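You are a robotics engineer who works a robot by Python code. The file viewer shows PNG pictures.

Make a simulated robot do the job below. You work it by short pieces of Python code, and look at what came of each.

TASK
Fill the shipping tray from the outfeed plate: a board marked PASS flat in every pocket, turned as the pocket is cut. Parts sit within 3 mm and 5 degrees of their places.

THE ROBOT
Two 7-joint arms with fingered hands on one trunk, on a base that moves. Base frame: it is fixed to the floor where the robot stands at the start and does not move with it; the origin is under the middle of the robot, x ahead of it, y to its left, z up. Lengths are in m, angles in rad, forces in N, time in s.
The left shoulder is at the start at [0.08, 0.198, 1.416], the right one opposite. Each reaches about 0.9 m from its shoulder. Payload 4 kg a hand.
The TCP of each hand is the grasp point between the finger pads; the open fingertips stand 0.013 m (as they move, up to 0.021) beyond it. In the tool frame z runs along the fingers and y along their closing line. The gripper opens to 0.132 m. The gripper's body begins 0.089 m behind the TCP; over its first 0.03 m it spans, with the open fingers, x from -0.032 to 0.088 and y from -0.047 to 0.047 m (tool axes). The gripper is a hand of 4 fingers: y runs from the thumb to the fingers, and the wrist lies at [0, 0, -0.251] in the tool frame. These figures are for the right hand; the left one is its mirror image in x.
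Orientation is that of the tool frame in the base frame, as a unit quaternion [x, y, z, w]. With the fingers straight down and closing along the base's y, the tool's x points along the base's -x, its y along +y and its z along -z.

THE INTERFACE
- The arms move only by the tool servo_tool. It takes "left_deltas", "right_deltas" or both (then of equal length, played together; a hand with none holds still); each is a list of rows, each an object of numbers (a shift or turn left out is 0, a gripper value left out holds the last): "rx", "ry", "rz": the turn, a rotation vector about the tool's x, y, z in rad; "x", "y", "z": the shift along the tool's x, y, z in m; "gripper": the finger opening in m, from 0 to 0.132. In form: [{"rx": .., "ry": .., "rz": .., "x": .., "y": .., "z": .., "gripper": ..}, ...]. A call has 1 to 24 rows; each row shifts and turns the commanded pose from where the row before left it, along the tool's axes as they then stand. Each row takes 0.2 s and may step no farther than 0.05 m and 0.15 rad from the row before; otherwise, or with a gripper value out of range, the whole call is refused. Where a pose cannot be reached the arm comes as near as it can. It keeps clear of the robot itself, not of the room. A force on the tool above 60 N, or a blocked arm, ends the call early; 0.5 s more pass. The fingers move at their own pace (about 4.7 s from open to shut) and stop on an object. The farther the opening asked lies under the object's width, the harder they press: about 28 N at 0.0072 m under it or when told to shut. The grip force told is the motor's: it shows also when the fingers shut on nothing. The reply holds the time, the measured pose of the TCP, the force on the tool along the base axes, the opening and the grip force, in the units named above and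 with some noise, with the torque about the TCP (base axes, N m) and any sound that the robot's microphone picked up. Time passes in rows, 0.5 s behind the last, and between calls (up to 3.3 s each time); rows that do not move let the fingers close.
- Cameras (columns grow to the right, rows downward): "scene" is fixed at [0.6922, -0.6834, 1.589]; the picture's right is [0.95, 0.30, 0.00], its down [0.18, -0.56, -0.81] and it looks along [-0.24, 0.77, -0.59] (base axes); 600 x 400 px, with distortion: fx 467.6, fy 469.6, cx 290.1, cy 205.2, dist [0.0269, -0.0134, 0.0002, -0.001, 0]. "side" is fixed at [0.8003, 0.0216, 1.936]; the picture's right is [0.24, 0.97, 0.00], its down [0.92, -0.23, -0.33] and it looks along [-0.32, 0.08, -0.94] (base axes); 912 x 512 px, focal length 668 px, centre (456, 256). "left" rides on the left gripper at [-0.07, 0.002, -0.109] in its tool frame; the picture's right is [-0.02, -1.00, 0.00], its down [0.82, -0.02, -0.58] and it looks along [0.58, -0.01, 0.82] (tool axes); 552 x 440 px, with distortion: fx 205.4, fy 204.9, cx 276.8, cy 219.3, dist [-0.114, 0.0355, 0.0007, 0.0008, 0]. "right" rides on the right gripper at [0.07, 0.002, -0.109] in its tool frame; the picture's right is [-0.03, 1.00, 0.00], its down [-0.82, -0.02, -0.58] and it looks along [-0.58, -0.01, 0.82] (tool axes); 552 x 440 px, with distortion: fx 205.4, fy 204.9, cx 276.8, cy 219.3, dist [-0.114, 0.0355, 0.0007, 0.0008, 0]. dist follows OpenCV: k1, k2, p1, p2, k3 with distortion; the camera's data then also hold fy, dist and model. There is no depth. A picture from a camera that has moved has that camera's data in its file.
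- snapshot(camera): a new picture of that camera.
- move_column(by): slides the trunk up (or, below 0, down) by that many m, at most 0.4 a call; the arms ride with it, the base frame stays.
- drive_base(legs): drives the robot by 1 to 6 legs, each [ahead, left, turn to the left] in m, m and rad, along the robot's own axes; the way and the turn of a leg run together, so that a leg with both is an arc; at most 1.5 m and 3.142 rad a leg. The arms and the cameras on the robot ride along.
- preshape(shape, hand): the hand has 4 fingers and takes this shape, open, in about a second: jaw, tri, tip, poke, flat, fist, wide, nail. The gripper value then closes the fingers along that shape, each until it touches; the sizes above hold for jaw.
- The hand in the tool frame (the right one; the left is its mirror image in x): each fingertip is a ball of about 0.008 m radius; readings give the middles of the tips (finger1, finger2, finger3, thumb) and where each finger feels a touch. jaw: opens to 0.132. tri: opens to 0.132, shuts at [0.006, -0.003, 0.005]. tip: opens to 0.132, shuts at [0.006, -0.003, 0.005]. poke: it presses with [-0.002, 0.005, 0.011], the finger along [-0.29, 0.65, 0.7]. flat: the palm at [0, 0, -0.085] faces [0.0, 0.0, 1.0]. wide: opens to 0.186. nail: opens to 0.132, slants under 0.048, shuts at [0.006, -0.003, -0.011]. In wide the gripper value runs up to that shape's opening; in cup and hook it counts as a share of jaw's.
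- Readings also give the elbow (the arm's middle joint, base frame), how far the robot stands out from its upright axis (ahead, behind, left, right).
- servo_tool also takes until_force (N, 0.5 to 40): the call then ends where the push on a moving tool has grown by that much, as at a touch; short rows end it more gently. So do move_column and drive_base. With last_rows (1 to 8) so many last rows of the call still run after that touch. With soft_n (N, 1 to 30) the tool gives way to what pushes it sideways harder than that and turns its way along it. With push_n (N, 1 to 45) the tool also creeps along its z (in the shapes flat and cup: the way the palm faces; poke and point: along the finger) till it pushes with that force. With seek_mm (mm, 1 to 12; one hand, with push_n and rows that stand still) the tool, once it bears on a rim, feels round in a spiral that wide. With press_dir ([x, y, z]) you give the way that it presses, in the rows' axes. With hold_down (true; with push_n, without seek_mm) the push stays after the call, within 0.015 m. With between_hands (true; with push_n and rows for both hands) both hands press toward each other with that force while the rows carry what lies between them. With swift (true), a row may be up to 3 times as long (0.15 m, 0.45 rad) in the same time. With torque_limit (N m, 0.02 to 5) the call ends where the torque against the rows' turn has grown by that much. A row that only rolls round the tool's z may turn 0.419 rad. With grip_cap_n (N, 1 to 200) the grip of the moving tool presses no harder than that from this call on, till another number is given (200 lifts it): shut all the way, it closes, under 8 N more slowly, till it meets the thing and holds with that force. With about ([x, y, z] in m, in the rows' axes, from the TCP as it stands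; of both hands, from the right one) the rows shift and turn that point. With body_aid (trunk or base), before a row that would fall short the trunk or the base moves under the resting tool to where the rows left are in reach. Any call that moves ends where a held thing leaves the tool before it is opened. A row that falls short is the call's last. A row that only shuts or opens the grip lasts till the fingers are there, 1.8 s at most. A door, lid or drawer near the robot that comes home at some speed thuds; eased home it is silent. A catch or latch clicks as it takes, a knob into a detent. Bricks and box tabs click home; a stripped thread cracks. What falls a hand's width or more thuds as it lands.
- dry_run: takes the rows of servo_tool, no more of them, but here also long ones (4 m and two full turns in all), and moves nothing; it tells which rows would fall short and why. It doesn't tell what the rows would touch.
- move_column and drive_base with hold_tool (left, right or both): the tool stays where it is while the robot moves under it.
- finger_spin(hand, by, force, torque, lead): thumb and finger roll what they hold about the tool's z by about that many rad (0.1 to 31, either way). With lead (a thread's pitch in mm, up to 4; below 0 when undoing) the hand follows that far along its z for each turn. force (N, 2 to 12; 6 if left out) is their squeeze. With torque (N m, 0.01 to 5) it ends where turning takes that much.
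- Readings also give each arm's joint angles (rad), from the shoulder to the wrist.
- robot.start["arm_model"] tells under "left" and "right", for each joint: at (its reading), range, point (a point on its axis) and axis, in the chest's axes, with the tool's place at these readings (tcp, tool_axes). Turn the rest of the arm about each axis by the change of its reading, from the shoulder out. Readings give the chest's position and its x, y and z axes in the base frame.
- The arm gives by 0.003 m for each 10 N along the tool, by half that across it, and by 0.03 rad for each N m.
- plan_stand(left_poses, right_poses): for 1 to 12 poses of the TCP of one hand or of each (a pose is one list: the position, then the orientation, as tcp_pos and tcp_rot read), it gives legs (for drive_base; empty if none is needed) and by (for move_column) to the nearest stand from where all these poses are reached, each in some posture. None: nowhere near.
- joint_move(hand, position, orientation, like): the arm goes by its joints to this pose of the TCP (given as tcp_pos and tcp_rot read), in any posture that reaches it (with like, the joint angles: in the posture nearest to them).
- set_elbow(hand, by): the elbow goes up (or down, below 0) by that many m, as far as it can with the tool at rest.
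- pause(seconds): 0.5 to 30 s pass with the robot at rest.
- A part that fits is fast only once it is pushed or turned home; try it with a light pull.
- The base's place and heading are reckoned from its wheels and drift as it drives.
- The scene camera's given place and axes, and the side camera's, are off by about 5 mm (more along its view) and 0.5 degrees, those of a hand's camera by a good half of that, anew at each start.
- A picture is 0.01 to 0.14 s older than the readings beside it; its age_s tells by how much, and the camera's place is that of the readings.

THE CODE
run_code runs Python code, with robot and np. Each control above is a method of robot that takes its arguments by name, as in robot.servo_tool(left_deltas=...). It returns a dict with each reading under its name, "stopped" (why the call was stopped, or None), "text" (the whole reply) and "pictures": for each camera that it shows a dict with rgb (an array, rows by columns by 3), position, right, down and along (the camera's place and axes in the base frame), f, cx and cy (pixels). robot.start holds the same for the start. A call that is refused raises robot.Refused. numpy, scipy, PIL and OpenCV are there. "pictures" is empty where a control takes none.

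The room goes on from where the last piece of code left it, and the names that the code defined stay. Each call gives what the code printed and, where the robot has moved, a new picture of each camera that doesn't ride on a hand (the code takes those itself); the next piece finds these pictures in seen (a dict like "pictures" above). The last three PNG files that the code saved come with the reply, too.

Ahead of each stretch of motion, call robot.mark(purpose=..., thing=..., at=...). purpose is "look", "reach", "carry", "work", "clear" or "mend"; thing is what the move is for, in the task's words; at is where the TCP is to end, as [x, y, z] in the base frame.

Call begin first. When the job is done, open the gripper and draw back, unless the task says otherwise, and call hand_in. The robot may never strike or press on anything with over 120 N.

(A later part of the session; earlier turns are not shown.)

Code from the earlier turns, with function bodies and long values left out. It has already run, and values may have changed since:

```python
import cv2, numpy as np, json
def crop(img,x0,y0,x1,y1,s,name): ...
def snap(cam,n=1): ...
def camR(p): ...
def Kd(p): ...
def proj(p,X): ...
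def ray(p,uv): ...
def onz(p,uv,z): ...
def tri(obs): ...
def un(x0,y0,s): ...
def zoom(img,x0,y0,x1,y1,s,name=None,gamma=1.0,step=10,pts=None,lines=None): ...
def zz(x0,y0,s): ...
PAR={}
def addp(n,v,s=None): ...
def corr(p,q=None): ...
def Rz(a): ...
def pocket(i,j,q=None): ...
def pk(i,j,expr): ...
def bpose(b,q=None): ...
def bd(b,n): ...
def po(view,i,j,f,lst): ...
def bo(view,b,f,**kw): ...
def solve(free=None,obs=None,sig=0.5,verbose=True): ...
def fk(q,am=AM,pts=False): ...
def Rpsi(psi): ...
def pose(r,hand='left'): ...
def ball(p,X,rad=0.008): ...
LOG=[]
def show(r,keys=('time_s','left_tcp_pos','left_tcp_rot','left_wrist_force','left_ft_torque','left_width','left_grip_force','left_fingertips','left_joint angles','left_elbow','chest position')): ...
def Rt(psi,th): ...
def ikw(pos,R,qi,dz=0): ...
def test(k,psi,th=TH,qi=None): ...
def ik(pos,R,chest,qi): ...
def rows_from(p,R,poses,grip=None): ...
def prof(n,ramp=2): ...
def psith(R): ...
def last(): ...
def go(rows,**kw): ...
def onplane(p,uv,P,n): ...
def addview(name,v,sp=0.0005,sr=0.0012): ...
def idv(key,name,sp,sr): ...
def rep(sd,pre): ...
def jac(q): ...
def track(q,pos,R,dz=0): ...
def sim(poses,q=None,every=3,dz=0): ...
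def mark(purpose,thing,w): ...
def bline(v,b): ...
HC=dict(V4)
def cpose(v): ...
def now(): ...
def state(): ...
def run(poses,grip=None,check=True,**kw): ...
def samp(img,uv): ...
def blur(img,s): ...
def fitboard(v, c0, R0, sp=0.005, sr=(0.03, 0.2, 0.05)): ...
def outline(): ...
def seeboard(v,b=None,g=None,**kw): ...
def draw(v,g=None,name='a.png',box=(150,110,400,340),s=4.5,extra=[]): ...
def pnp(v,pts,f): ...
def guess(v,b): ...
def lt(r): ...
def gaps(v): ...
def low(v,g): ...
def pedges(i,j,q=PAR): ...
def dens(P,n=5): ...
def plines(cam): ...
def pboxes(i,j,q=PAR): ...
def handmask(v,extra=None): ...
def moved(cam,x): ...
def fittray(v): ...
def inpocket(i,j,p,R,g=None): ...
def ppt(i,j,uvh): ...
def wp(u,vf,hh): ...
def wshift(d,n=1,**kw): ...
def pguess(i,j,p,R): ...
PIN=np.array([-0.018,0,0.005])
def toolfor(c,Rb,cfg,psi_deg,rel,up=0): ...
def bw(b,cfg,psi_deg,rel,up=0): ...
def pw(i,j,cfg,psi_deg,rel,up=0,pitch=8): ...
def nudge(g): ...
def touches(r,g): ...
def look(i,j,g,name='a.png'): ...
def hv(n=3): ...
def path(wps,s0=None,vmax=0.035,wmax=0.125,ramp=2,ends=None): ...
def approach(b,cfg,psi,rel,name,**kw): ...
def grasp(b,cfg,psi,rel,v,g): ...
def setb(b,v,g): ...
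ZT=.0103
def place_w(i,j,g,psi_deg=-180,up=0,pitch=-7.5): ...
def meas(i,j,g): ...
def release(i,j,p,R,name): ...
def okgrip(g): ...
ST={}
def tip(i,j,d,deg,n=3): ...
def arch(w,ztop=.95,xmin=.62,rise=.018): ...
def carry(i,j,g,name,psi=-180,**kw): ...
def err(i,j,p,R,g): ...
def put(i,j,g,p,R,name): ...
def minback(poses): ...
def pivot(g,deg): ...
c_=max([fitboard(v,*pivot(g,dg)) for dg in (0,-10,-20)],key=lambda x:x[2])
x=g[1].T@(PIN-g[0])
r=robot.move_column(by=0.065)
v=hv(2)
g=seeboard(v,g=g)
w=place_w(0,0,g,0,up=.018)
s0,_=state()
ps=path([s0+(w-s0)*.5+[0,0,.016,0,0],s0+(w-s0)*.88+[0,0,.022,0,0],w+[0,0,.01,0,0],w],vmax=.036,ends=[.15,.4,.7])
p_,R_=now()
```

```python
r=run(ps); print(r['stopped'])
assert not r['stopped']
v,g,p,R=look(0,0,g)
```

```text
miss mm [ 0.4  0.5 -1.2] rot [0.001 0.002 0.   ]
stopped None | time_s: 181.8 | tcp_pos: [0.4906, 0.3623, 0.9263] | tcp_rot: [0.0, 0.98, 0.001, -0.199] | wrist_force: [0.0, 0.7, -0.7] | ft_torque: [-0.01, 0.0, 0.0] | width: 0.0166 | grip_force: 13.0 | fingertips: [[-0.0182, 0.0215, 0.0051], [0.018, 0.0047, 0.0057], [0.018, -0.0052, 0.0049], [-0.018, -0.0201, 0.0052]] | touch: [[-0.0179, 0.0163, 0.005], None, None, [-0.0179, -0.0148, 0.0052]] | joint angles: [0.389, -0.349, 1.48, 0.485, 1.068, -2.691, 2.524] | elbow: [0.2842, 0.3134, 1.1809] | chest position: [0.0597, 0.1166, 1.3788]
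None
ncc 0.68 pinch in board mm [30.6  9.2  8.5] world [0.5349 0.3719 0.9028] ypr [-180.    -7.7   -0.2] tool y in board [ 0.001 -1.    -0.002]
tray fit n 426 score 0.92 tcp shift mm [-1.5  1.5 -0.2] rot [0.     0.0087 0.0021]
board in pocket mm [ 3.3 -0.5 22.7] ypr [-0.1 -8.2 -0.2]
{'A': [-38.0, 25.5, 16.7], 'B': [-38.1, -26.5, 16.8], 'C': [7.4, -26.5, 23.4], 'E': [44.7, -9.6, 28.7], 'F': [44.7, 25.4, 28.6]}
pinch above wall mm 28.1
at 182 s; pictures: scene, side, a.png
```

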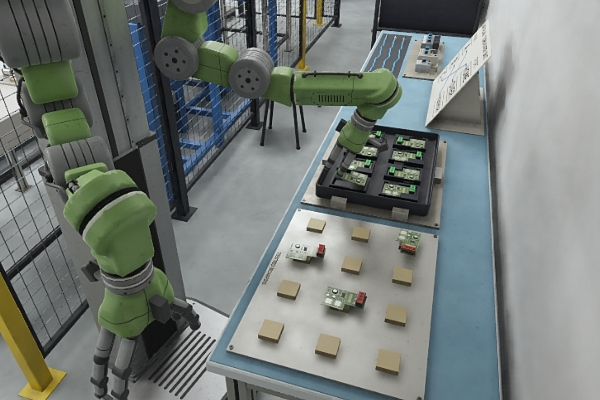

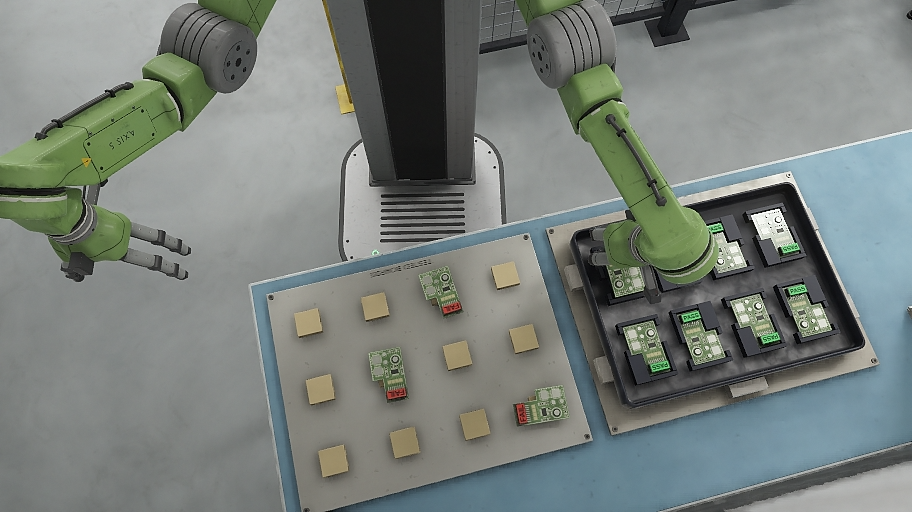

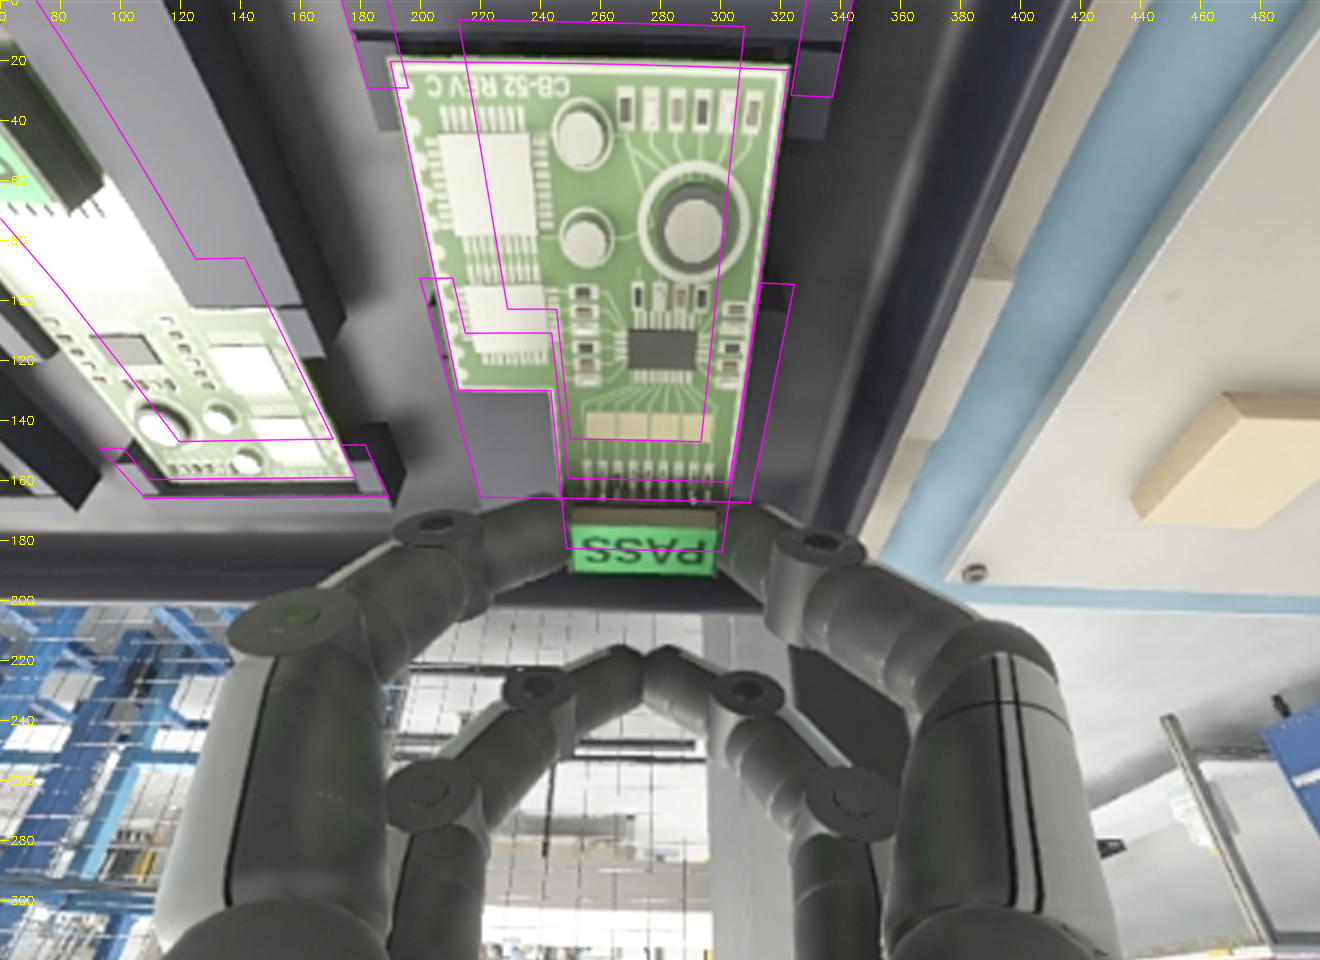

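```python
v,g,p,R=put(0,0,g,p,R,'board in the near row, first pocket')
```

```text
ncc 0.68 pinch in board mm [30.6  9.2  8.5] world [0.5387 0.3719 0.8993] ypr [-179.8   -7.9   -0.2] tool y in board [ 0.002 -1.    -0.004]
tray fit n 441 score 0.95 tcp shift mm [-2.6  1.1 -1. ] rot [-0.0009  0.0113  0.0012]
board in pocket mm [ 0.7 -0.2 18.4] ypr [-0.  -8.5 -0.2]
{'A': [-40.7, 25.8, 12.1], 'B': [-40.7, -26.1, 12.3], 'C': [4.8, -26.1, 19.1], 'E': [42.0, -9.2, 24.6], 'F': [42.0, 25.8, 24.5]}
to go mm [  0.6   0.  -13.6] yaw 0.0
stopped None | time_s: 183.6 | tcp_pos: [0.492, 0.3625, 0.9107] | tcp_rot: [-0.001, 0.98, -0.001, -0.2] | wrist_force: [-1.0, -1.1, 0.4] | ft_torque: [-0.01, 0.02, -0.05] | width: 0.0166 | grip_force: 13.2 | fingertips: [[-0.0182, 0.0215, 0.0051], [0.018, 0.0047, 0.0057], [0.018, -0.0052, 0.0049], [-0.018, -0.0201, 0.0052]] | touch: [[-0.019, 0.0158, 0.0049], None, None, [-0.0187, -0.0148, 0.0044]] | joint angles: [0.387, -0.314, 1.393, 0.517, 1.023, -2.635, 2.48] | elbow: [0.2893, 0.3134, 1.173] | chest position: [0.0581, 0.1151, 1.3785]
ncc 0.66 pinch in board mm [30.2  9.   8.3] world [0.5394 0.371  0.8906] ypr [179.9  -0.8  -0.2] tool y in board [ 0.002 -1.    -0.005]
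tray fit n 418 score 0.96 tcp shift mm [-0.   1.1 -0.3] rot [-0.0024  0.022   0.013 ]
board in pocket mm [-2.4  0.3  9.8] ypr [ 0.5 -2.1 -0.1]
{'A': [-44.4, 25.9, 8.3], 'B': [-44.0, -26.0, 8.4], 'C': [2.0, -25.7, 10.0], 'E': [39.4, -8.4, 11.3], 'F': [39.2, 26.6, 11.3]}
to go mm [-2.5  0.5 -1.5] yaw -0.008
Traceback (most recent call last):
  File "code80", line 1, in <module>
    v,g,p,R=put(0,0,g,p,R,'board in the near row, first pocket')
            ~~~^^^^^^^^^^^^^^^^^^^^^^^^^^^^^^^^^^^^^^^^^^^^^^^^^
  File "code60", line 18, in put
    assert -.0009<eu<.0016 and abs(e[1])<.0015 and hA<.0045 and e[2]>-.0025,(e,hA)
           ^^^^^^^^^^^^^^^^^^^^^^^^^^^^^^^^^^^^^^^^^^^^^^^^^^^^^^^^^^^^^^^^
AssertionError: (array([-0.0025,  0.0005, -0.0015]), np.float64(0.008327651205750675))
at 184 s; pictures: scene, side
```

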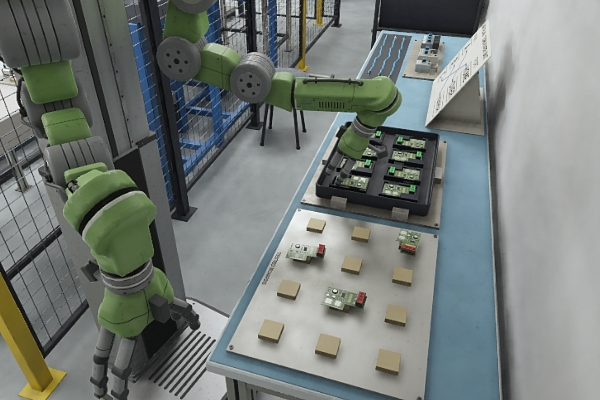

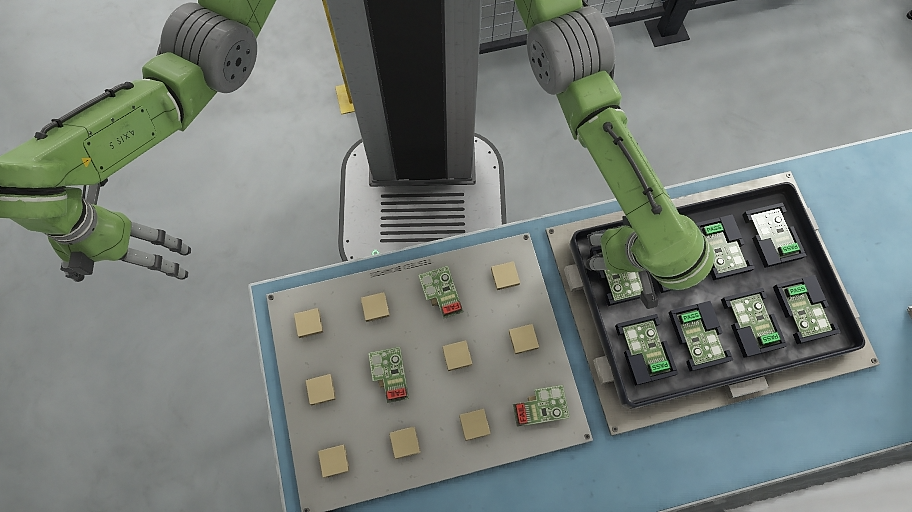

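```python
import inspect
g=ST['g']
v,g,p,R=look(0,0,g)
```

```text
ncc 0.66 pinch in board mm [30.2  9.   8.3] world [0.5395 0.371  0.8906] ypr [179.9  -0.8  -0.2] tool y in board [ 0.002 -1.    -0.005]
tray fit n 423 score 0.95 tcp shift mm [-2.4  1.6 -1.2] rot [-0.0001  0.0124  0.0035]
board in pocket mm [-0.3  0.1  9.4] ypr [-0.1 -1.5 -0.2]
{'A': [-42.1, 26.1, 8.2], 'B': [-42.1, -25.8, 8.4], 'C': [3.9, -25.9, 9.6], 'E': [41.4, -9.0, 10.5], 'F': [41.5, 26.0, 10.4]}
pinch above wall mm 11.1
at 184 s; pictures: a.png
```

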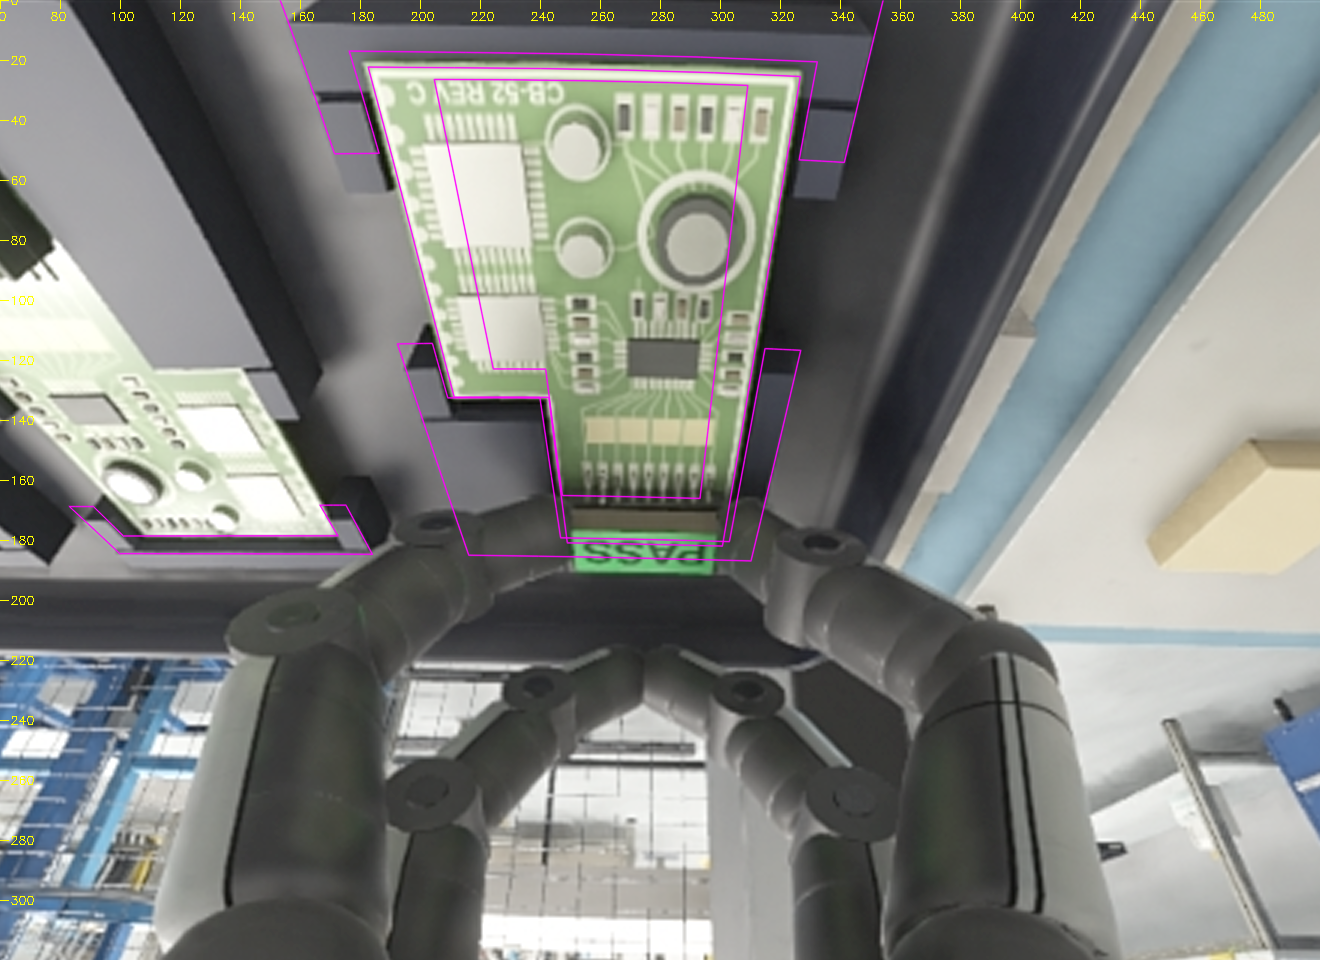

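```python
zoom(v['rgb'],140,0,380,160,5,'b.png',.7)
```

```text
at 184 s; pictures: b.png
```

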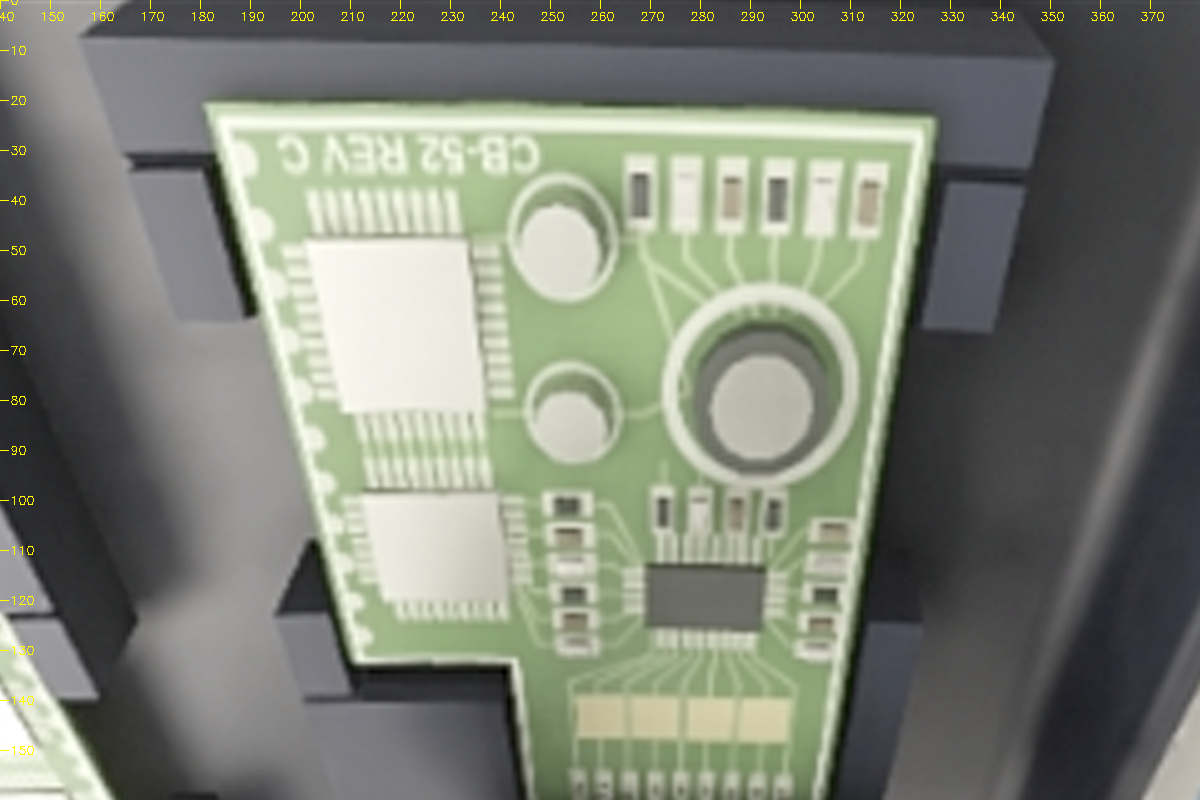

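```python
from scipy.optimize import least_squares
q=PAR; c,a=pocket(0,0)
PT=[((-q['U'],-q['V']),(156.5,6.5)),((-q['U'],q['V']),(351,11.5)),((q['s0'],-q['V']),(175,64.2)),((q['s0'],-q['Vi']),(189,64)),((q['s0'],q['V']),(338.4,66.5)),((q['s0'],q['Vi']),(324,66)),((q['s1'],-q['V']),(194.6,122.8)),((q['s1'],q['V']),(324.3,125)),((q['s1'],q['Vi']),(313.6,124.5)),((q['pun'],-q['Vi']),(210,139.5))]
X=np.array([c+Rz(a)@[u,w,q['zw']] for (u,w),_ in PT]); UV=np.array([x for _,x in PT])
vv=dict(v); vv.pop('id',None); cam=corr(vv)
o=least_squares(lambda x:np.r_[(proj(moved(cam,x),X)-UV).ravel()/.6,x[:3]/.006,x[3:]/.008],np.zeros(6))
print(o.x.round(4),(o.fun[:-6]*.6).round(1))
cam2=moved(cam,o.x); hc=corr(HC); R2=camR(cam2)@camR(hc).T; p2=cam2['position']-R2@hc['position']
print('tcp shift',((p2-cpose(vv)[0])*1000).round(1))
inpocket(0,0,p2,R2,g); print(err(0,0,p2,R2,g), ZT, ((p2+R2@PIN)[2]-PAR['zw']))
XB=o.x.copy()
src=inspect.getsource(fittray).replace("cam=corr(v); X=[]","cam=moved(corr(v),XB); X=[]")
exec(src)
v,g,p,R=look(0,0,g); print(err(0,0,p,R,g))
```

```text
[ 0.0014  0.0017 -0.0023  0.0021 -0.0029  0.0027] [-0.9  0.4 -0.1  1.   0.2 -0.5  0.3 -0.6  0.  -0.3 -0.1 -0.6 -0.2 -0.   0.7  0.  -0.2 -0.   0.6  0.5]
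tcp shift [ 1.6  1.6 -2.6]
board in pocket mm [-4.7  0.1  8.7] ypr [-0.1 -0.6 -0.4]
{'A': [-46.4, 26.2, 8.1], 'B': [-46.5, -25.7, 8.4], 'C': [-0.5, -25.8, 8.9], 'E': [37.1, -9.0, 9.2], 'F': [37.2, 26.0, 9.0]}
(array([-0.0048,  0.0003,  0.0004]), np.float64(0.0022702323818335982)) 0.0103 0.009938130050936245
ncc 0.66 pinch in board mm [30.2  9.   8.3] world [0.5395 0.371  0.8906] ypr [179.9  -0.8  -0.2] tool y in board [ 0.002 -1.    -0.005]
tray fit n 468 score 1.07 tcp shift mm [ 1.7  1.8 -2.2] rot [ 0.0007  0.0037 -0.0025]
board in pocket mm [-4.7 -0.   9. ] ypr [-0.3 -0.8 -0.4]
{'A': [-46.3, 26.2, 8.2], 'B': [-46.6, -25.8, 8.5], 'C': [-0.6, -26.0, 9.2], 'E': [37.1, -9.2, 9.6], 'F': [37.2, 25.8, 9.4]}
pinch above wall mm 10.3
(array([-0.0048,  0.0002,  0.    ]), np.float64(0.004698815098793581))
at 184 s; pictures: a.png
```

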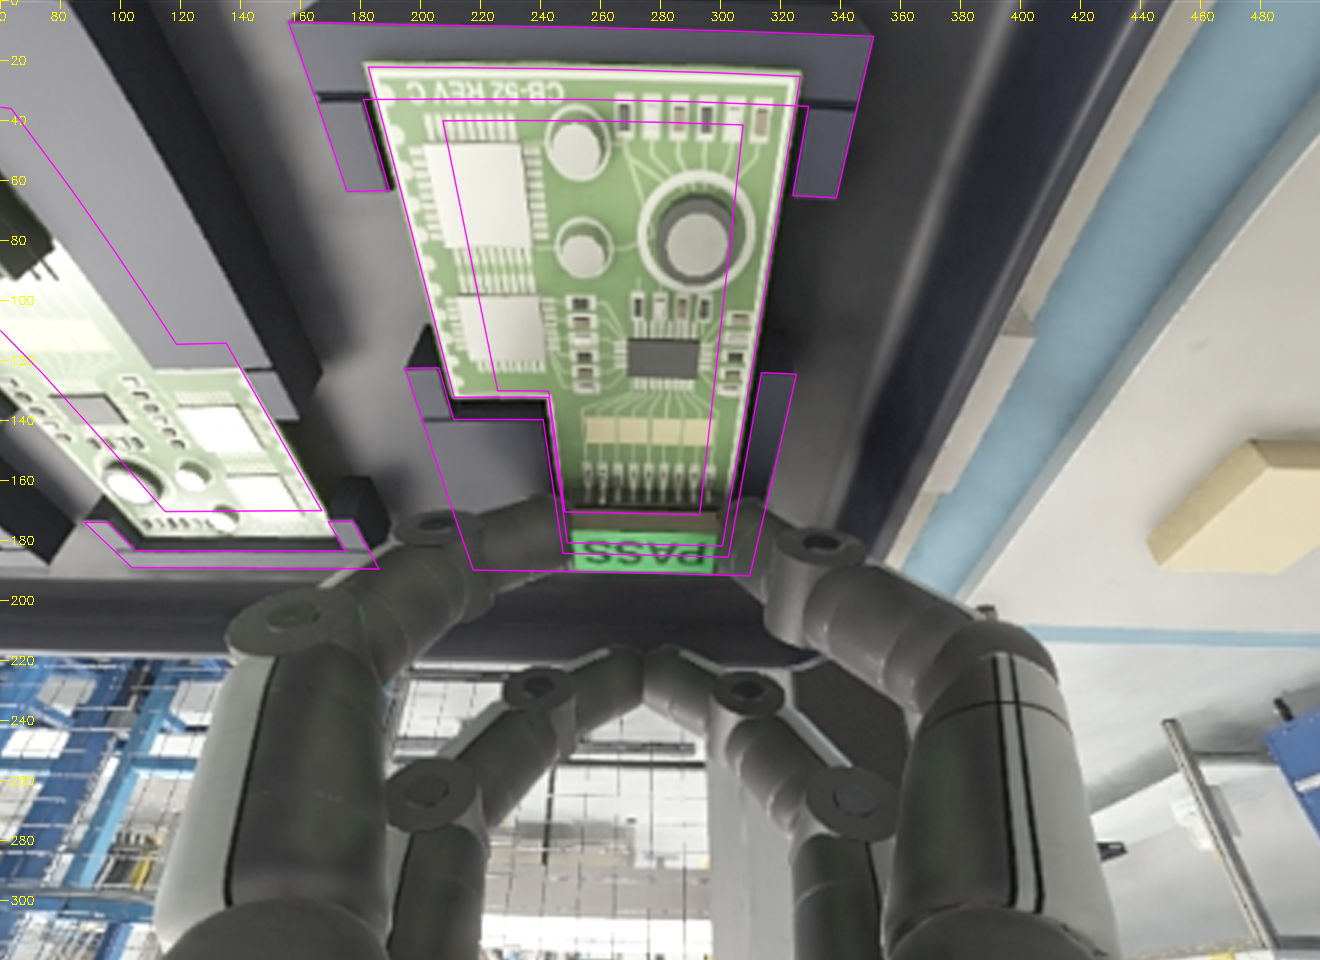

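```python
mark('mend','board in the near row, first pocket',state()[0]+[-.0048,0,0,0,0])
r=go(wshift([-.0048,.0002,.0003],2),until_force=3.5); show(r)
v,g,p,R=look(0,0,g); print(err(0,0,p,R,g))
```

```text
stopped None | time_s: 184.5 | tcp_pos: [0.4882, 0.3617, 0.9105] | tcp_rot: [-0.001, 0.98, 0.001, -0.198] | wrist_force: [-0.9, 0.3, 1.0] | ft_torque: [-0.04, -0.01, -0.01] | width: 0.0166 | grip_force: 12.6 | fingertips: [[-0.0182, 0.0215, 0.0051], [0.018, 0.0047, 0.0057], [0.018, -0.0052, 0.0049], [-0.018, -0.0201, 0.0052]] | touch: [[-0.0182, 0.0155, 0.005], None, None, [-0.0197, -0.0161, 0.0058]] | joint angles: [0.387, -0.344, 1.41, 0.529, 1.021, -2.634, 2.478] | elbow: [0.2839, 0.3075, 1.1713] | chest position: [0.0582, 0.115, 1.3784]
ncc 0.70 pinch in board mm [30.6  9.1  8.3] world [0.5346 0.3698 0.8863] ypr [179.9  -6.   -0.2] tool y in board [ 0.002 -1.    -0.005]
tray fit n 435 score 1.02 tcp shift mm [ 1.6  2.1 -0.7] rot [ 0.0028  0.0013 -0.0022]
board in pocket mm [0.2 0.8 6.3] ypr [-0.2 -5.9 -0.5]
{'A': [-41.2, 27.0, 1.8], 'B': [-41.5, -25.0, 2.2], 'C': [4.3, -25.2, 6.9], 'E': [41.7, -8.4, 10.7], 'F': [41.9, 26.6, 10.4]}
pinch above wall mm 10.2
(array([0.0001, 0.001 , 0.0001]), np.float64(0.004136718034061767))
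at 184 s; pictures: scene, side, a.png
```

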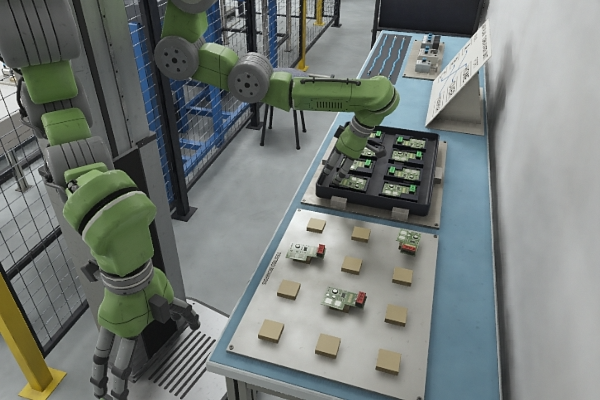

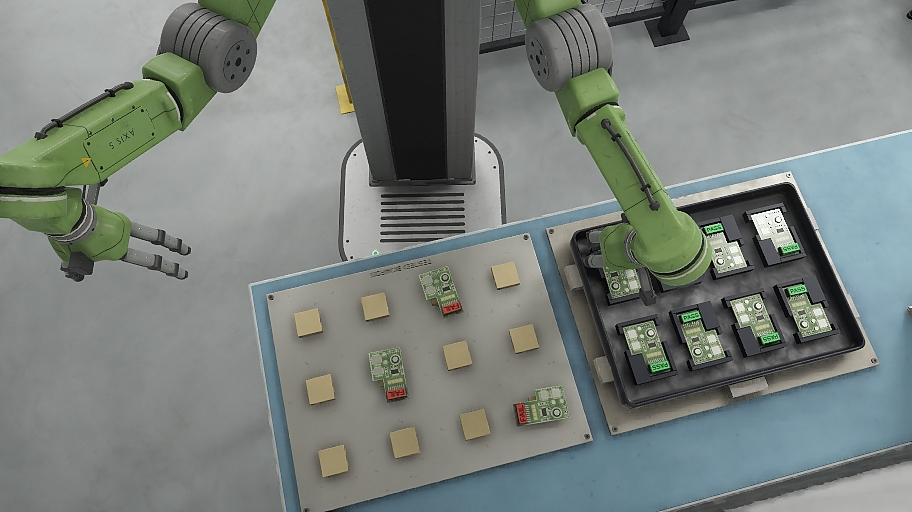

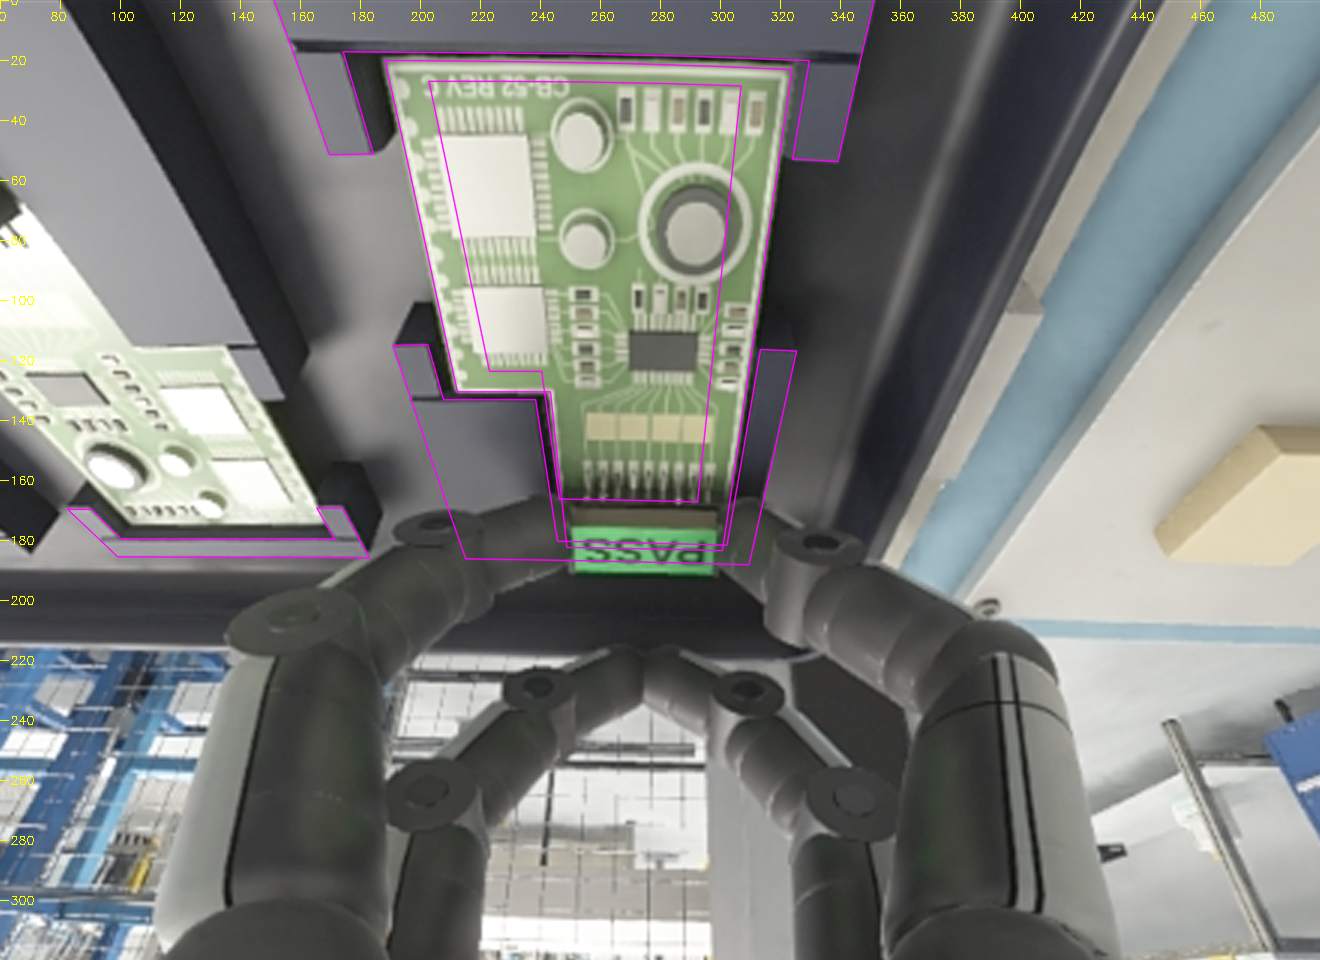

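```python
v,g,p,R=release(0,0,p,R,'board in the near row, first pocket')
print(state())
```

```text
stopped None | time_s: 186.0 | tcp_pos: [0.4879, 0.362, 0.9105] | tcp_rot: [-0.002, 0.98, 0.001, -0.198] | wrist_force: [-0.1, -1.4, 1.6] | ft_torque: [0.07, -0.02, -0.01] | width: 0.0444 | grip_force: 0.1 | fingertips: [[-0.0183, 0.0386, 0.0043], [0.0179, 0.0285, 0.0053], [0.0182, -0.0277, 0.0041], [-0.0183, -0.029, 0.0051]] | touch: [[-0.0234, 0.0395, 0.0141], None, None, None] | joint angles: [0.387, -0.344, 1.41, 0.529, 1.021, -2.635, 2.48] | elbow: [0.2839, 0.3075, 1.1713] | chest position: [0.0583, 0.115, 1.3784]
ncc 0.71 pinch in board mm [29.8  8.7 15.4] world [0.5345 0.3703 0.8825] ypr [-179.1    0.2   -0.2] tool y in board [-0.014 -1.    -0.003]
tray fit n 482 score 1.03 tcp shift mm [ 1.5  2.  -0.9] rot [ 0.0029  0.0013 -0.0016]
board in pocket mm [0.4 0.4 2.2] ypr [ 0.7  0.3 -0.5]
{'A': [-41.8, 25.8, 2.2], 'B': [-41.1, -26.1, 2.6], 'C': [4.9, -25.6, 2.4], 'E': [42.3, -8.2, 2.1], 'F': [41.8, 26.8, 1.8]}
pinch above wall mm 10.0
(array([ 0.5048,  0.361 ,  0.8977,  0.0009, -0.4002]), array([-0.0002, -0.    , -0.0001]))
at 186 s; pictures: scene, side, a.png
```

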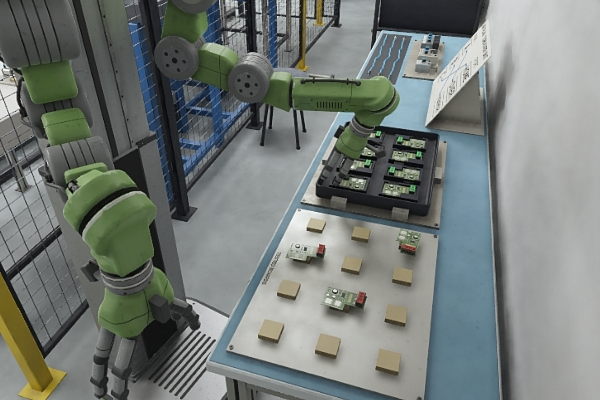

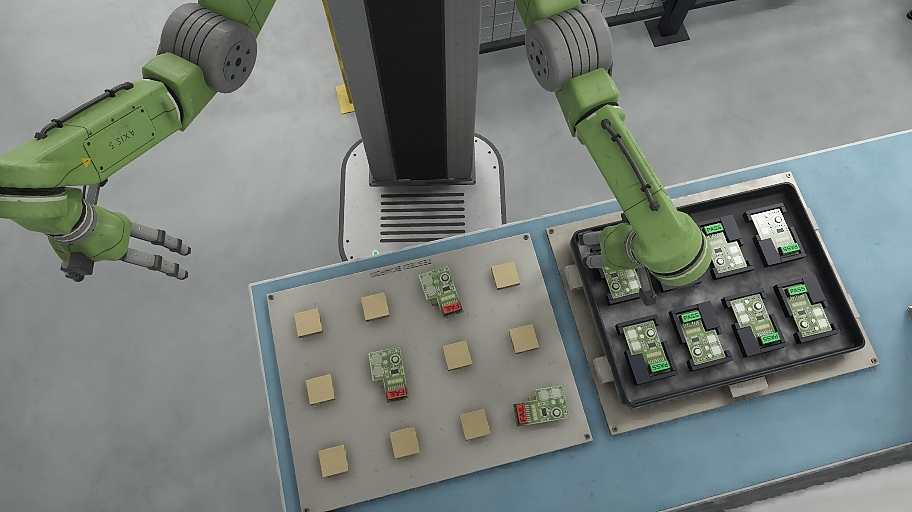

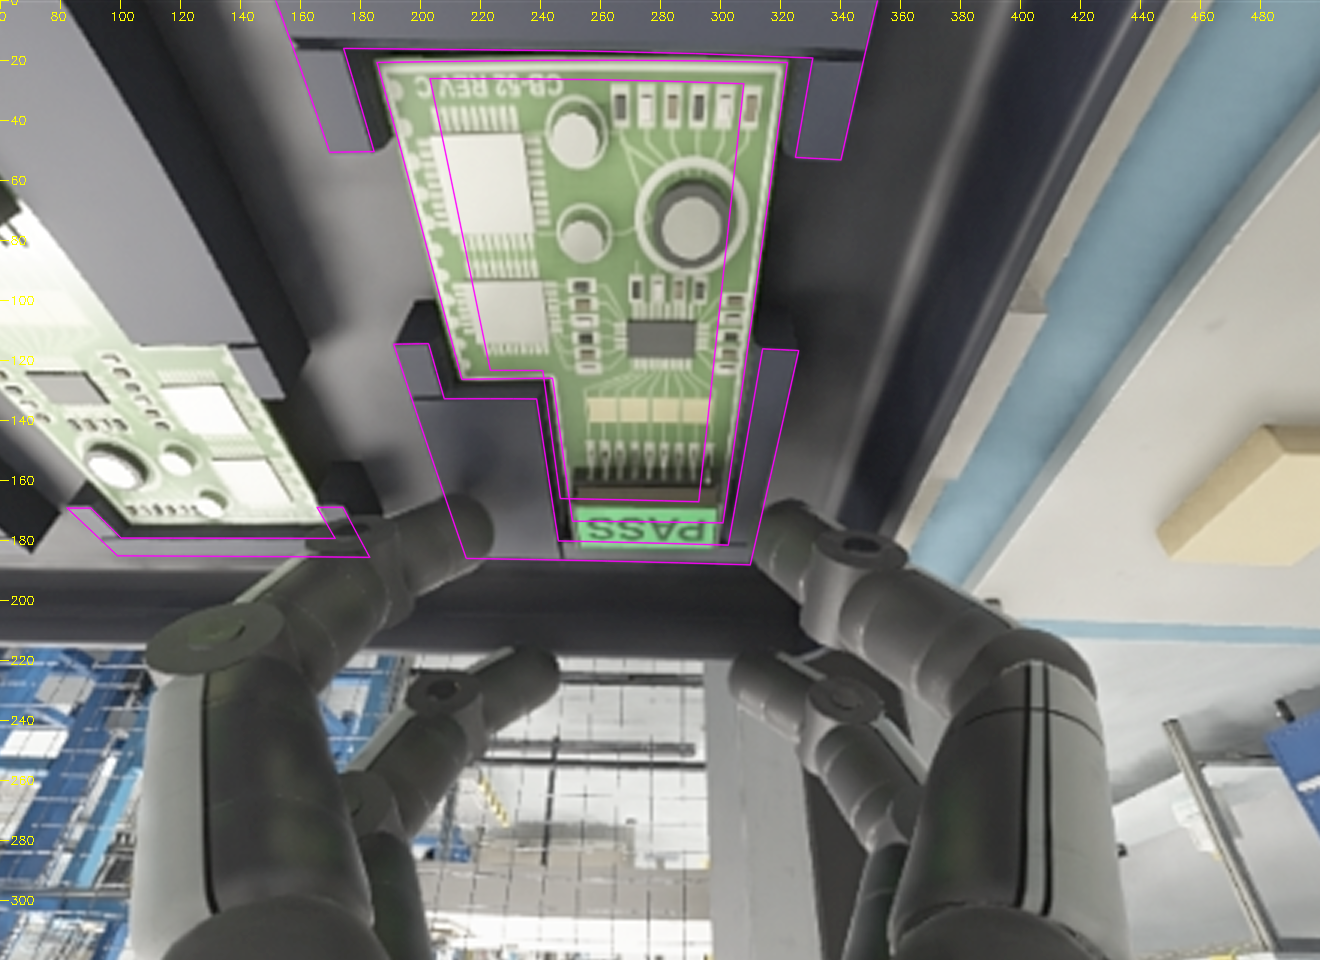

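```python
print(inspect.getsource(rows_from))
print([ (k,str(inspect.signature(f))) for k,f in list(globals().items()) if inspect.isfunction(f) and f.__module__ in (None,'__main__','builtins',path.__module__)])
s=state()[0]
for end in ([.50,.38,1.05,0,0],[.48,.38,1.05,0,.1],[.47,.40,1.06,0,.2]):
    ps=path([s+[0,0,.04,0,0],end]); p_,R_=now()
    print(end,len(ps),robot.dry_run(left_deltas=rows_from(p_,R_,ps,None))['text'][:300])
```

```text
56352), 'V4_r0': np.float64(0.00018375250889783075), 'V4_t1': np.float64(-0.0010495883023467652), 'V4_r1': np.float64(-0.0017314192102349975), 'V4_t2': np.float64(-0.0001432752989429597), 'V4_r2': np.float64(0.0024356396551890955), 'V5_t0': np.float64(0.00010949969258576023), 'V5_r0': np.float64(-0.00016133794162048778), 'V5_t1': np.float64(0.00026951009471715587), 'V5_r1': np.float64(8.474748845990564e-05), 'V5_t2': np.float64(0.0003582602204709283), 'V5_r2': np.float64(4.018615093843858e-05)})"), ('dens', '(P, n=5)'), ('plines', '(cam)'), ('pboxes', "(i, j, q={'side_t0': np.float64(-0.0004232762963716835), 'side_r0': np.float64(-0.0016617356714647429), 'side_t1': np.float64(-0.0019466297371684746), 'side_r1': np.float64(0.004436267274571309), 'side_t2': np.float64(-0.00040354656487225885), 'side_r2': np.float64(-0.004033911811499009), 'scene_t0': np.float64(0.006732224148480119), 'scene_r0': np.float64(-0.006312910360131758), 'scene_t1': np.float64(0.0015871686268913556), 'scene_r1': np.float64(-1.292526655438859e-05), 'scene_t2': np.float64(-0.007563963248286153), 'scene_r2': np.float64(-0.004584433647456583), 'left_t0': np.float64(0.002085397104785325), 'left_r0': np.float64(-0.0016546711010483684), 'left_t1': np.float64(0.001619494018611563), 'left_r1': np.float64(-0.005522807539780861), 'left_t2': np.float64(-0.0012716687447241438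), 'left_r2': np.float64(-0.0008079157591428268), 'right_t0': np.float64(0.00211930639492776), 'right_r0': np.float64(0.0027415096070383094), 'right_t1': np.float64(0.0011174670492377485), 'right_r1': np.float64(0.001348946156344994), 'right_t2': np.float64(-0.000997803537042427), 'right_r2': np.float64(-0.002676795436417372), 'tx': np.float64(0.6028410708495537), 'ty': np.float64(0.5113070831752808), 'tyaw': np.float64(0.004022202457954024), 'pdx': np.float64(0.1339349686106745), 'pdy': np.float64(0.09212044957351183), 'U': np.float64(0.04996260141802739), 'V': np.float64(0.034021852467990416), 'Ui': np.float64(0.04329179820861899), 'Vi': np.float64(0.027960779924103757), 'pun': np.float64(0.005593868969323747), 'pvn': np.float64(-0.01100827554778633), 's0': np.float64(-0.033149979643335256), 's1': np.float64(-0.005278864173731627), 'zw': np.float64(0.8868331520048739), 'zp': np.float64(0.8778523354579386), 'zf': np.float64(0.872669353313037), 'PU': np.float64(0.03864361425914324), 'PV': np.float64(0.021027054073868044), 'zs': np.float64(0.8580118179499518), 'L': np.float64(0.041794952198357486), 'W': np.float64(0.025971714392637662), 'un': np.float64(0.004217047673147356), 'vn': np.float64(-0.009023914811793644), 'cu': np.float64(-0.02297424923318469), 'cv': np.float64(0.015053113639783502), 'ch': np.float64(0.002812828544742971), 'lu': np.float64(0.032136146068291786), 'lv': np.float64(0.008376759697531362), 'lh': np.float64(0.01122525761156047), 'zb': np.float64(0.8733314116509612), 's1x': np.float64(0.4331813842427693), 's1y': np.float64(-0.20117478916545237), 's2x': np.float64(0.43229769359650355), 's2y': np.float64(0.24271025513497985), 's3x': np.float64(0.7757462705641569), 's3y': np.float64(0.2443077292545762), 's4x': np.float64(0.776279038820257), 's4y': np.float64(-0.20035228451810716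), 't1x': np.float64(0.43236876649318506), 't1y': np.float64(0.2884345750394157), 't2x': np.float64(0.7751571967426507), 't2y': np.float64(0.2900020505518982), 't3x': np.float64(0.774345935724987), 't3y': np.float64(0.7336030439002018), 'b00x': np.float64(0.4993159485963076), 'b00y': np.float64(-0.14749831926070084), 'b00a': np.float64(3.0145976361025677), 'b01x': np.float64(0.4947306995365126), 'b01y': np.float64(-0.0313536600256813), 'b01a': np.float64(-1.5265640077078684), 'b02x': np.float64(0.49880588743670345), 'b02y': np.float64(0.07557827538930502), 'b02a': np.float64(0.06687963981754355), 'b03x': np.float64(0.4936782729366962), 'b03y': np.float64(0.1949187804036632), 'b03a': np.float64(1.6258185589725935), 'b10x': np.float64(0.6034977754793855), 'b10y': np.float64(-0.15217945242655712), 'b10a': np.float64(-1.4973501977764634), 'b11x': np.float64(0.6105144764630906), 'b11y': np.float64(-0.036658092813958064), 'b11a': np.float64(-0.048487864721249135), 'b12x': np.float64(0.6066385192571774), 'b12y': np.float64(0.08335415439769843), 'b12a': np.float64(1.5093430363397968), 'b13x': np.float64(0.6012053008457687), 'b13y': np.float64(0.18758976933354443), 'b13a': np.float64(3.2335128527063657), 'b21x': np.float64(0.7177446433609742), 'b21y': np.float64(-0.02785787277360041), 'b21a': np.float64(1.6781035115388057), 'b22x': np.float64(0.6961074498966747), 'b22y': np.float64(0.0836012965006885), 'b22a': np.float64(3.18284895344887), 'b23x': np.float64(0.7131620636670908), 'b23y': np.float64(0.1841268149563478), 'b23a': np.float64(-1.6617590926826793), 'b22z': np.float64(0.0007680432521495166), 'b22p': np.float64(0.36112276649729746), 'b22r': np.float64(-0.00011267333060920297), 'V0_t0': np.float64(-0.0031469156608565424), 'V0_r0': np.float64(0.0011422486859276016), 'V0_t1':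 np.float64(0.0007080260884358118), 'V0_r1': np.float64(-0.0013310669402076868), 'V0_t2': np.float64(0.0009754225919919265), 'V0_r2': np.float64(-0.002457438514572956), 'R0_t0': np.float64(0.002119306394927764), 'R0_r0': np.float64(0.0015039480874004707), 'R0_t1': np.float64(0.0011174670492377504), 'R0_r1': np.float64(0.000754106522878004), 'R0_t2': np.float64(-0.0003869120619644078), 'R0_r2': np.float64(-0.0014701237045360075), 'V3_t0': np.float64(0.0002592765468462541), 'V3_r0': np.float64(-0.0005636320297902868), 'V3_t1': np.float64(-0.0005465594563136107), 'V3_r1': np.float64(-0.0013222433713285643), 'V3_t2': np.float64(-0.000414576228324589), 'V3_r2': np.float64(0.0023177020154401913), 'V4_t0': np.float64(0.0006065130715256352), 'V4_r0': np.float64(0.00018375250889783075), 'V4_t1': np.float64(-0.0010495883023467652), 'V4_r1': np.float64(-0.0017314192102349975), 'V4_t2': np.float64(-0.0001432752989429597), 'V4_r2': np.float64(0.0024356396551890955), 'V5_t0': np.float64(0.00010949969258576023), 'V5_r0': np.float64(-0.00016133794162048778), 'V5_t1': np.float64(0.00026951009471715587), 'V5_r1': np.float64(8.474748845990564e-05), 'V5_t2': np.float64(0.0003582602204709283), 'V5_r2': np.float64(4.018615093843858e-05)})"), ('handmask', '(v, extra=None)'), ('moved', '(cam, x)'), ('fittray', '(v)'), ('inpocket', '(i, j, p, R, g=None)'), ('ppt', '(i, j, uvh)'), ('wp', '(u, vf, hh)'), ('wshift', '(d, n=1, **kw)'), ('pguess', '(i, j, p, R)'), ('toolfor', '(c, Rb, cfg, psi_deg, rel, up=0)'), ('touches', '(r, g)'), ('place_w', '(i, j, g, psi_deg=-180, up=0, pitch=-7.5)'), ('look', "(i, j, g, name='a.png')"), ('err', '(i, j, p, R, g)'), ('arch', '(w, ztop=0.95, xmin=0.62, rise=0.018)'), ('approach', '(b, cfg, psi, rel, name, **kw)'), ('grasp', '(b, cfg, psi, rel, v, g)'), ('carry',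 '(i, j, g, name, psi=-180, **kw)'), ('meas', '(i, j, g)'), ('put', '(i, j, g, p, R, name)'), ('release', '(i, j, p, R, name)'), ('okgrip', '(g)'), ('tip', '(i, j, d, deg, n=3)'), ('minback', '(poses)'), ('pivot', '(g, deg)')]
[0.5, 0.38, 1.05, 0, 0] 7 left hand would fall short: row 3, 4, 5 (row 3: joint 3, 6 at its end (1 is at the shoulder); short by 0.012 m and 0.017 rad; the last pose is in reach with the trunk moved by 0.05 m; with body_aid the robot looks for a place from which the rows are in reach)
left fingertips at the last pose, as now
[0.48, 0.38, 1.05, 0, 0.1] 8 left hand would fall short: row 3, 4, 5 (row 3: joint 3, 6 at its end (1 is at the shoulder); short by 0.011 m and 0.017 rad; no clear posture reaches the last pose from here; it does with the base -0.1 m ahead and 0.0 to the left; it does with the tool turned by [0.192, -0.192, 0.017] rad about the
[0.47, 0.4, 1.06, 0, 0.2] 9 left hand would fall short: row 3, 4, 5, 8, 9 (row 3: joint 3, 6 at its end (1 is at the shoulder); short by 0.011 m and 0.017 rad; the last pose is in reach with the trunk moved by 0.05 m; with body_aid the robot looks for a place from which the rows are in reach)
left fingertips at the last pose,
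at 186 s; pictures: scene, side
```

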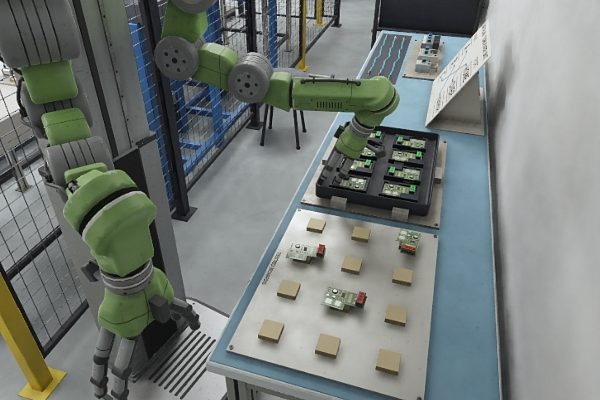

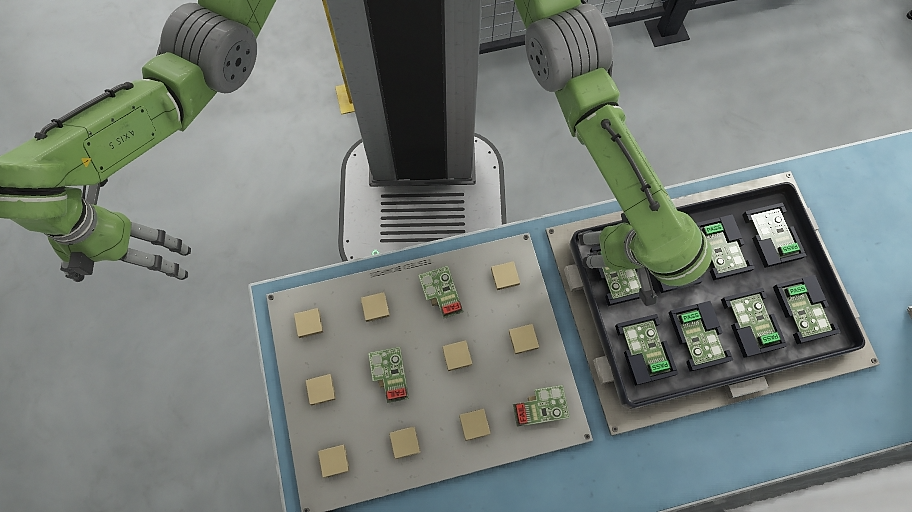

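```python
s=state()[0]
C=[[s+[0,0,.025,0,0],[.505,.365,.965,0,-.1],[.50,.38,1.03,0,.15]],
   [s+[0,0,.025,0,.03],[.505,.365,.965,0,-.1],[.51,.38,1.04,0,.25]],
   [s+[0,0,.025,0,.03],[.505,.365,.965,0,-.1],[.49,.40,1.03,0,.15]],
   [s+[0,0,.025,0,.03],[.505,.365,.965,0,-.1],[.48,.42,1.03,0,.1]]]
for w in C:
    ps=path(w); p_,R_=now()
    print(w[-1],len(ps),robot.dry_run(left_deltas=rows_from(p_,R_,ps,None))['text'][:200].split('\n')[0],minback(ps))
```

```text
[0.115 0.103 0.08  0.063 0.049 0.044 0.043]
[0.5, 0.38, 1.03, 0, 0.15] 7 left hand would fall short: row 6 (row 6: the arm would meet the robot's body; short by 0.025 m and 0.087 rad; the last pose is in reach with the trunk moved by 0.05 m; with body_aid the robot looks f -0.0422224729337799
[0.113 0.098 0.077 0.062 0.051 0.045 0.044 0.044]
[0.51, 0.38, 1.04, 0, 0.25] 8 left hand would fall short: row 6 (row 6: the arm would meet the robot's body; short by 0.011 m and 0.052 rad; another posture of the arm reaches the last pose; with body_aid the robot looks for a pla -0.04109261300476155
[0.113 0.096 0.074 0.059 0.049 0.047 0.048]
[0.49, 0.4, 1.03, 0, 0.15] 7 left hand would fall short: row 5, 7 (row 5: the arm would meet the robot's body; short by 0.008 m and 0.035 rad; the last pose is in reach with the trunk moved by 0.05 m; with body_aid the robot look -0.03751489125890242
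[0.113 0.099 0.079 0.063 0.052 0.051 0.054 0.057]
[0.48, 0.42, 1.03, 0, 0.1] 8 left hand would fall short: row 6, 7, 8 (row 6: the arm would meet the robot's body; short by 0.019 m and 0.035 rad; the last pose is in reach with the trunk moved by 0.05 m; with body_aid the robot l -0.03409858804637789
at 186 s; pictures: scene, side
```

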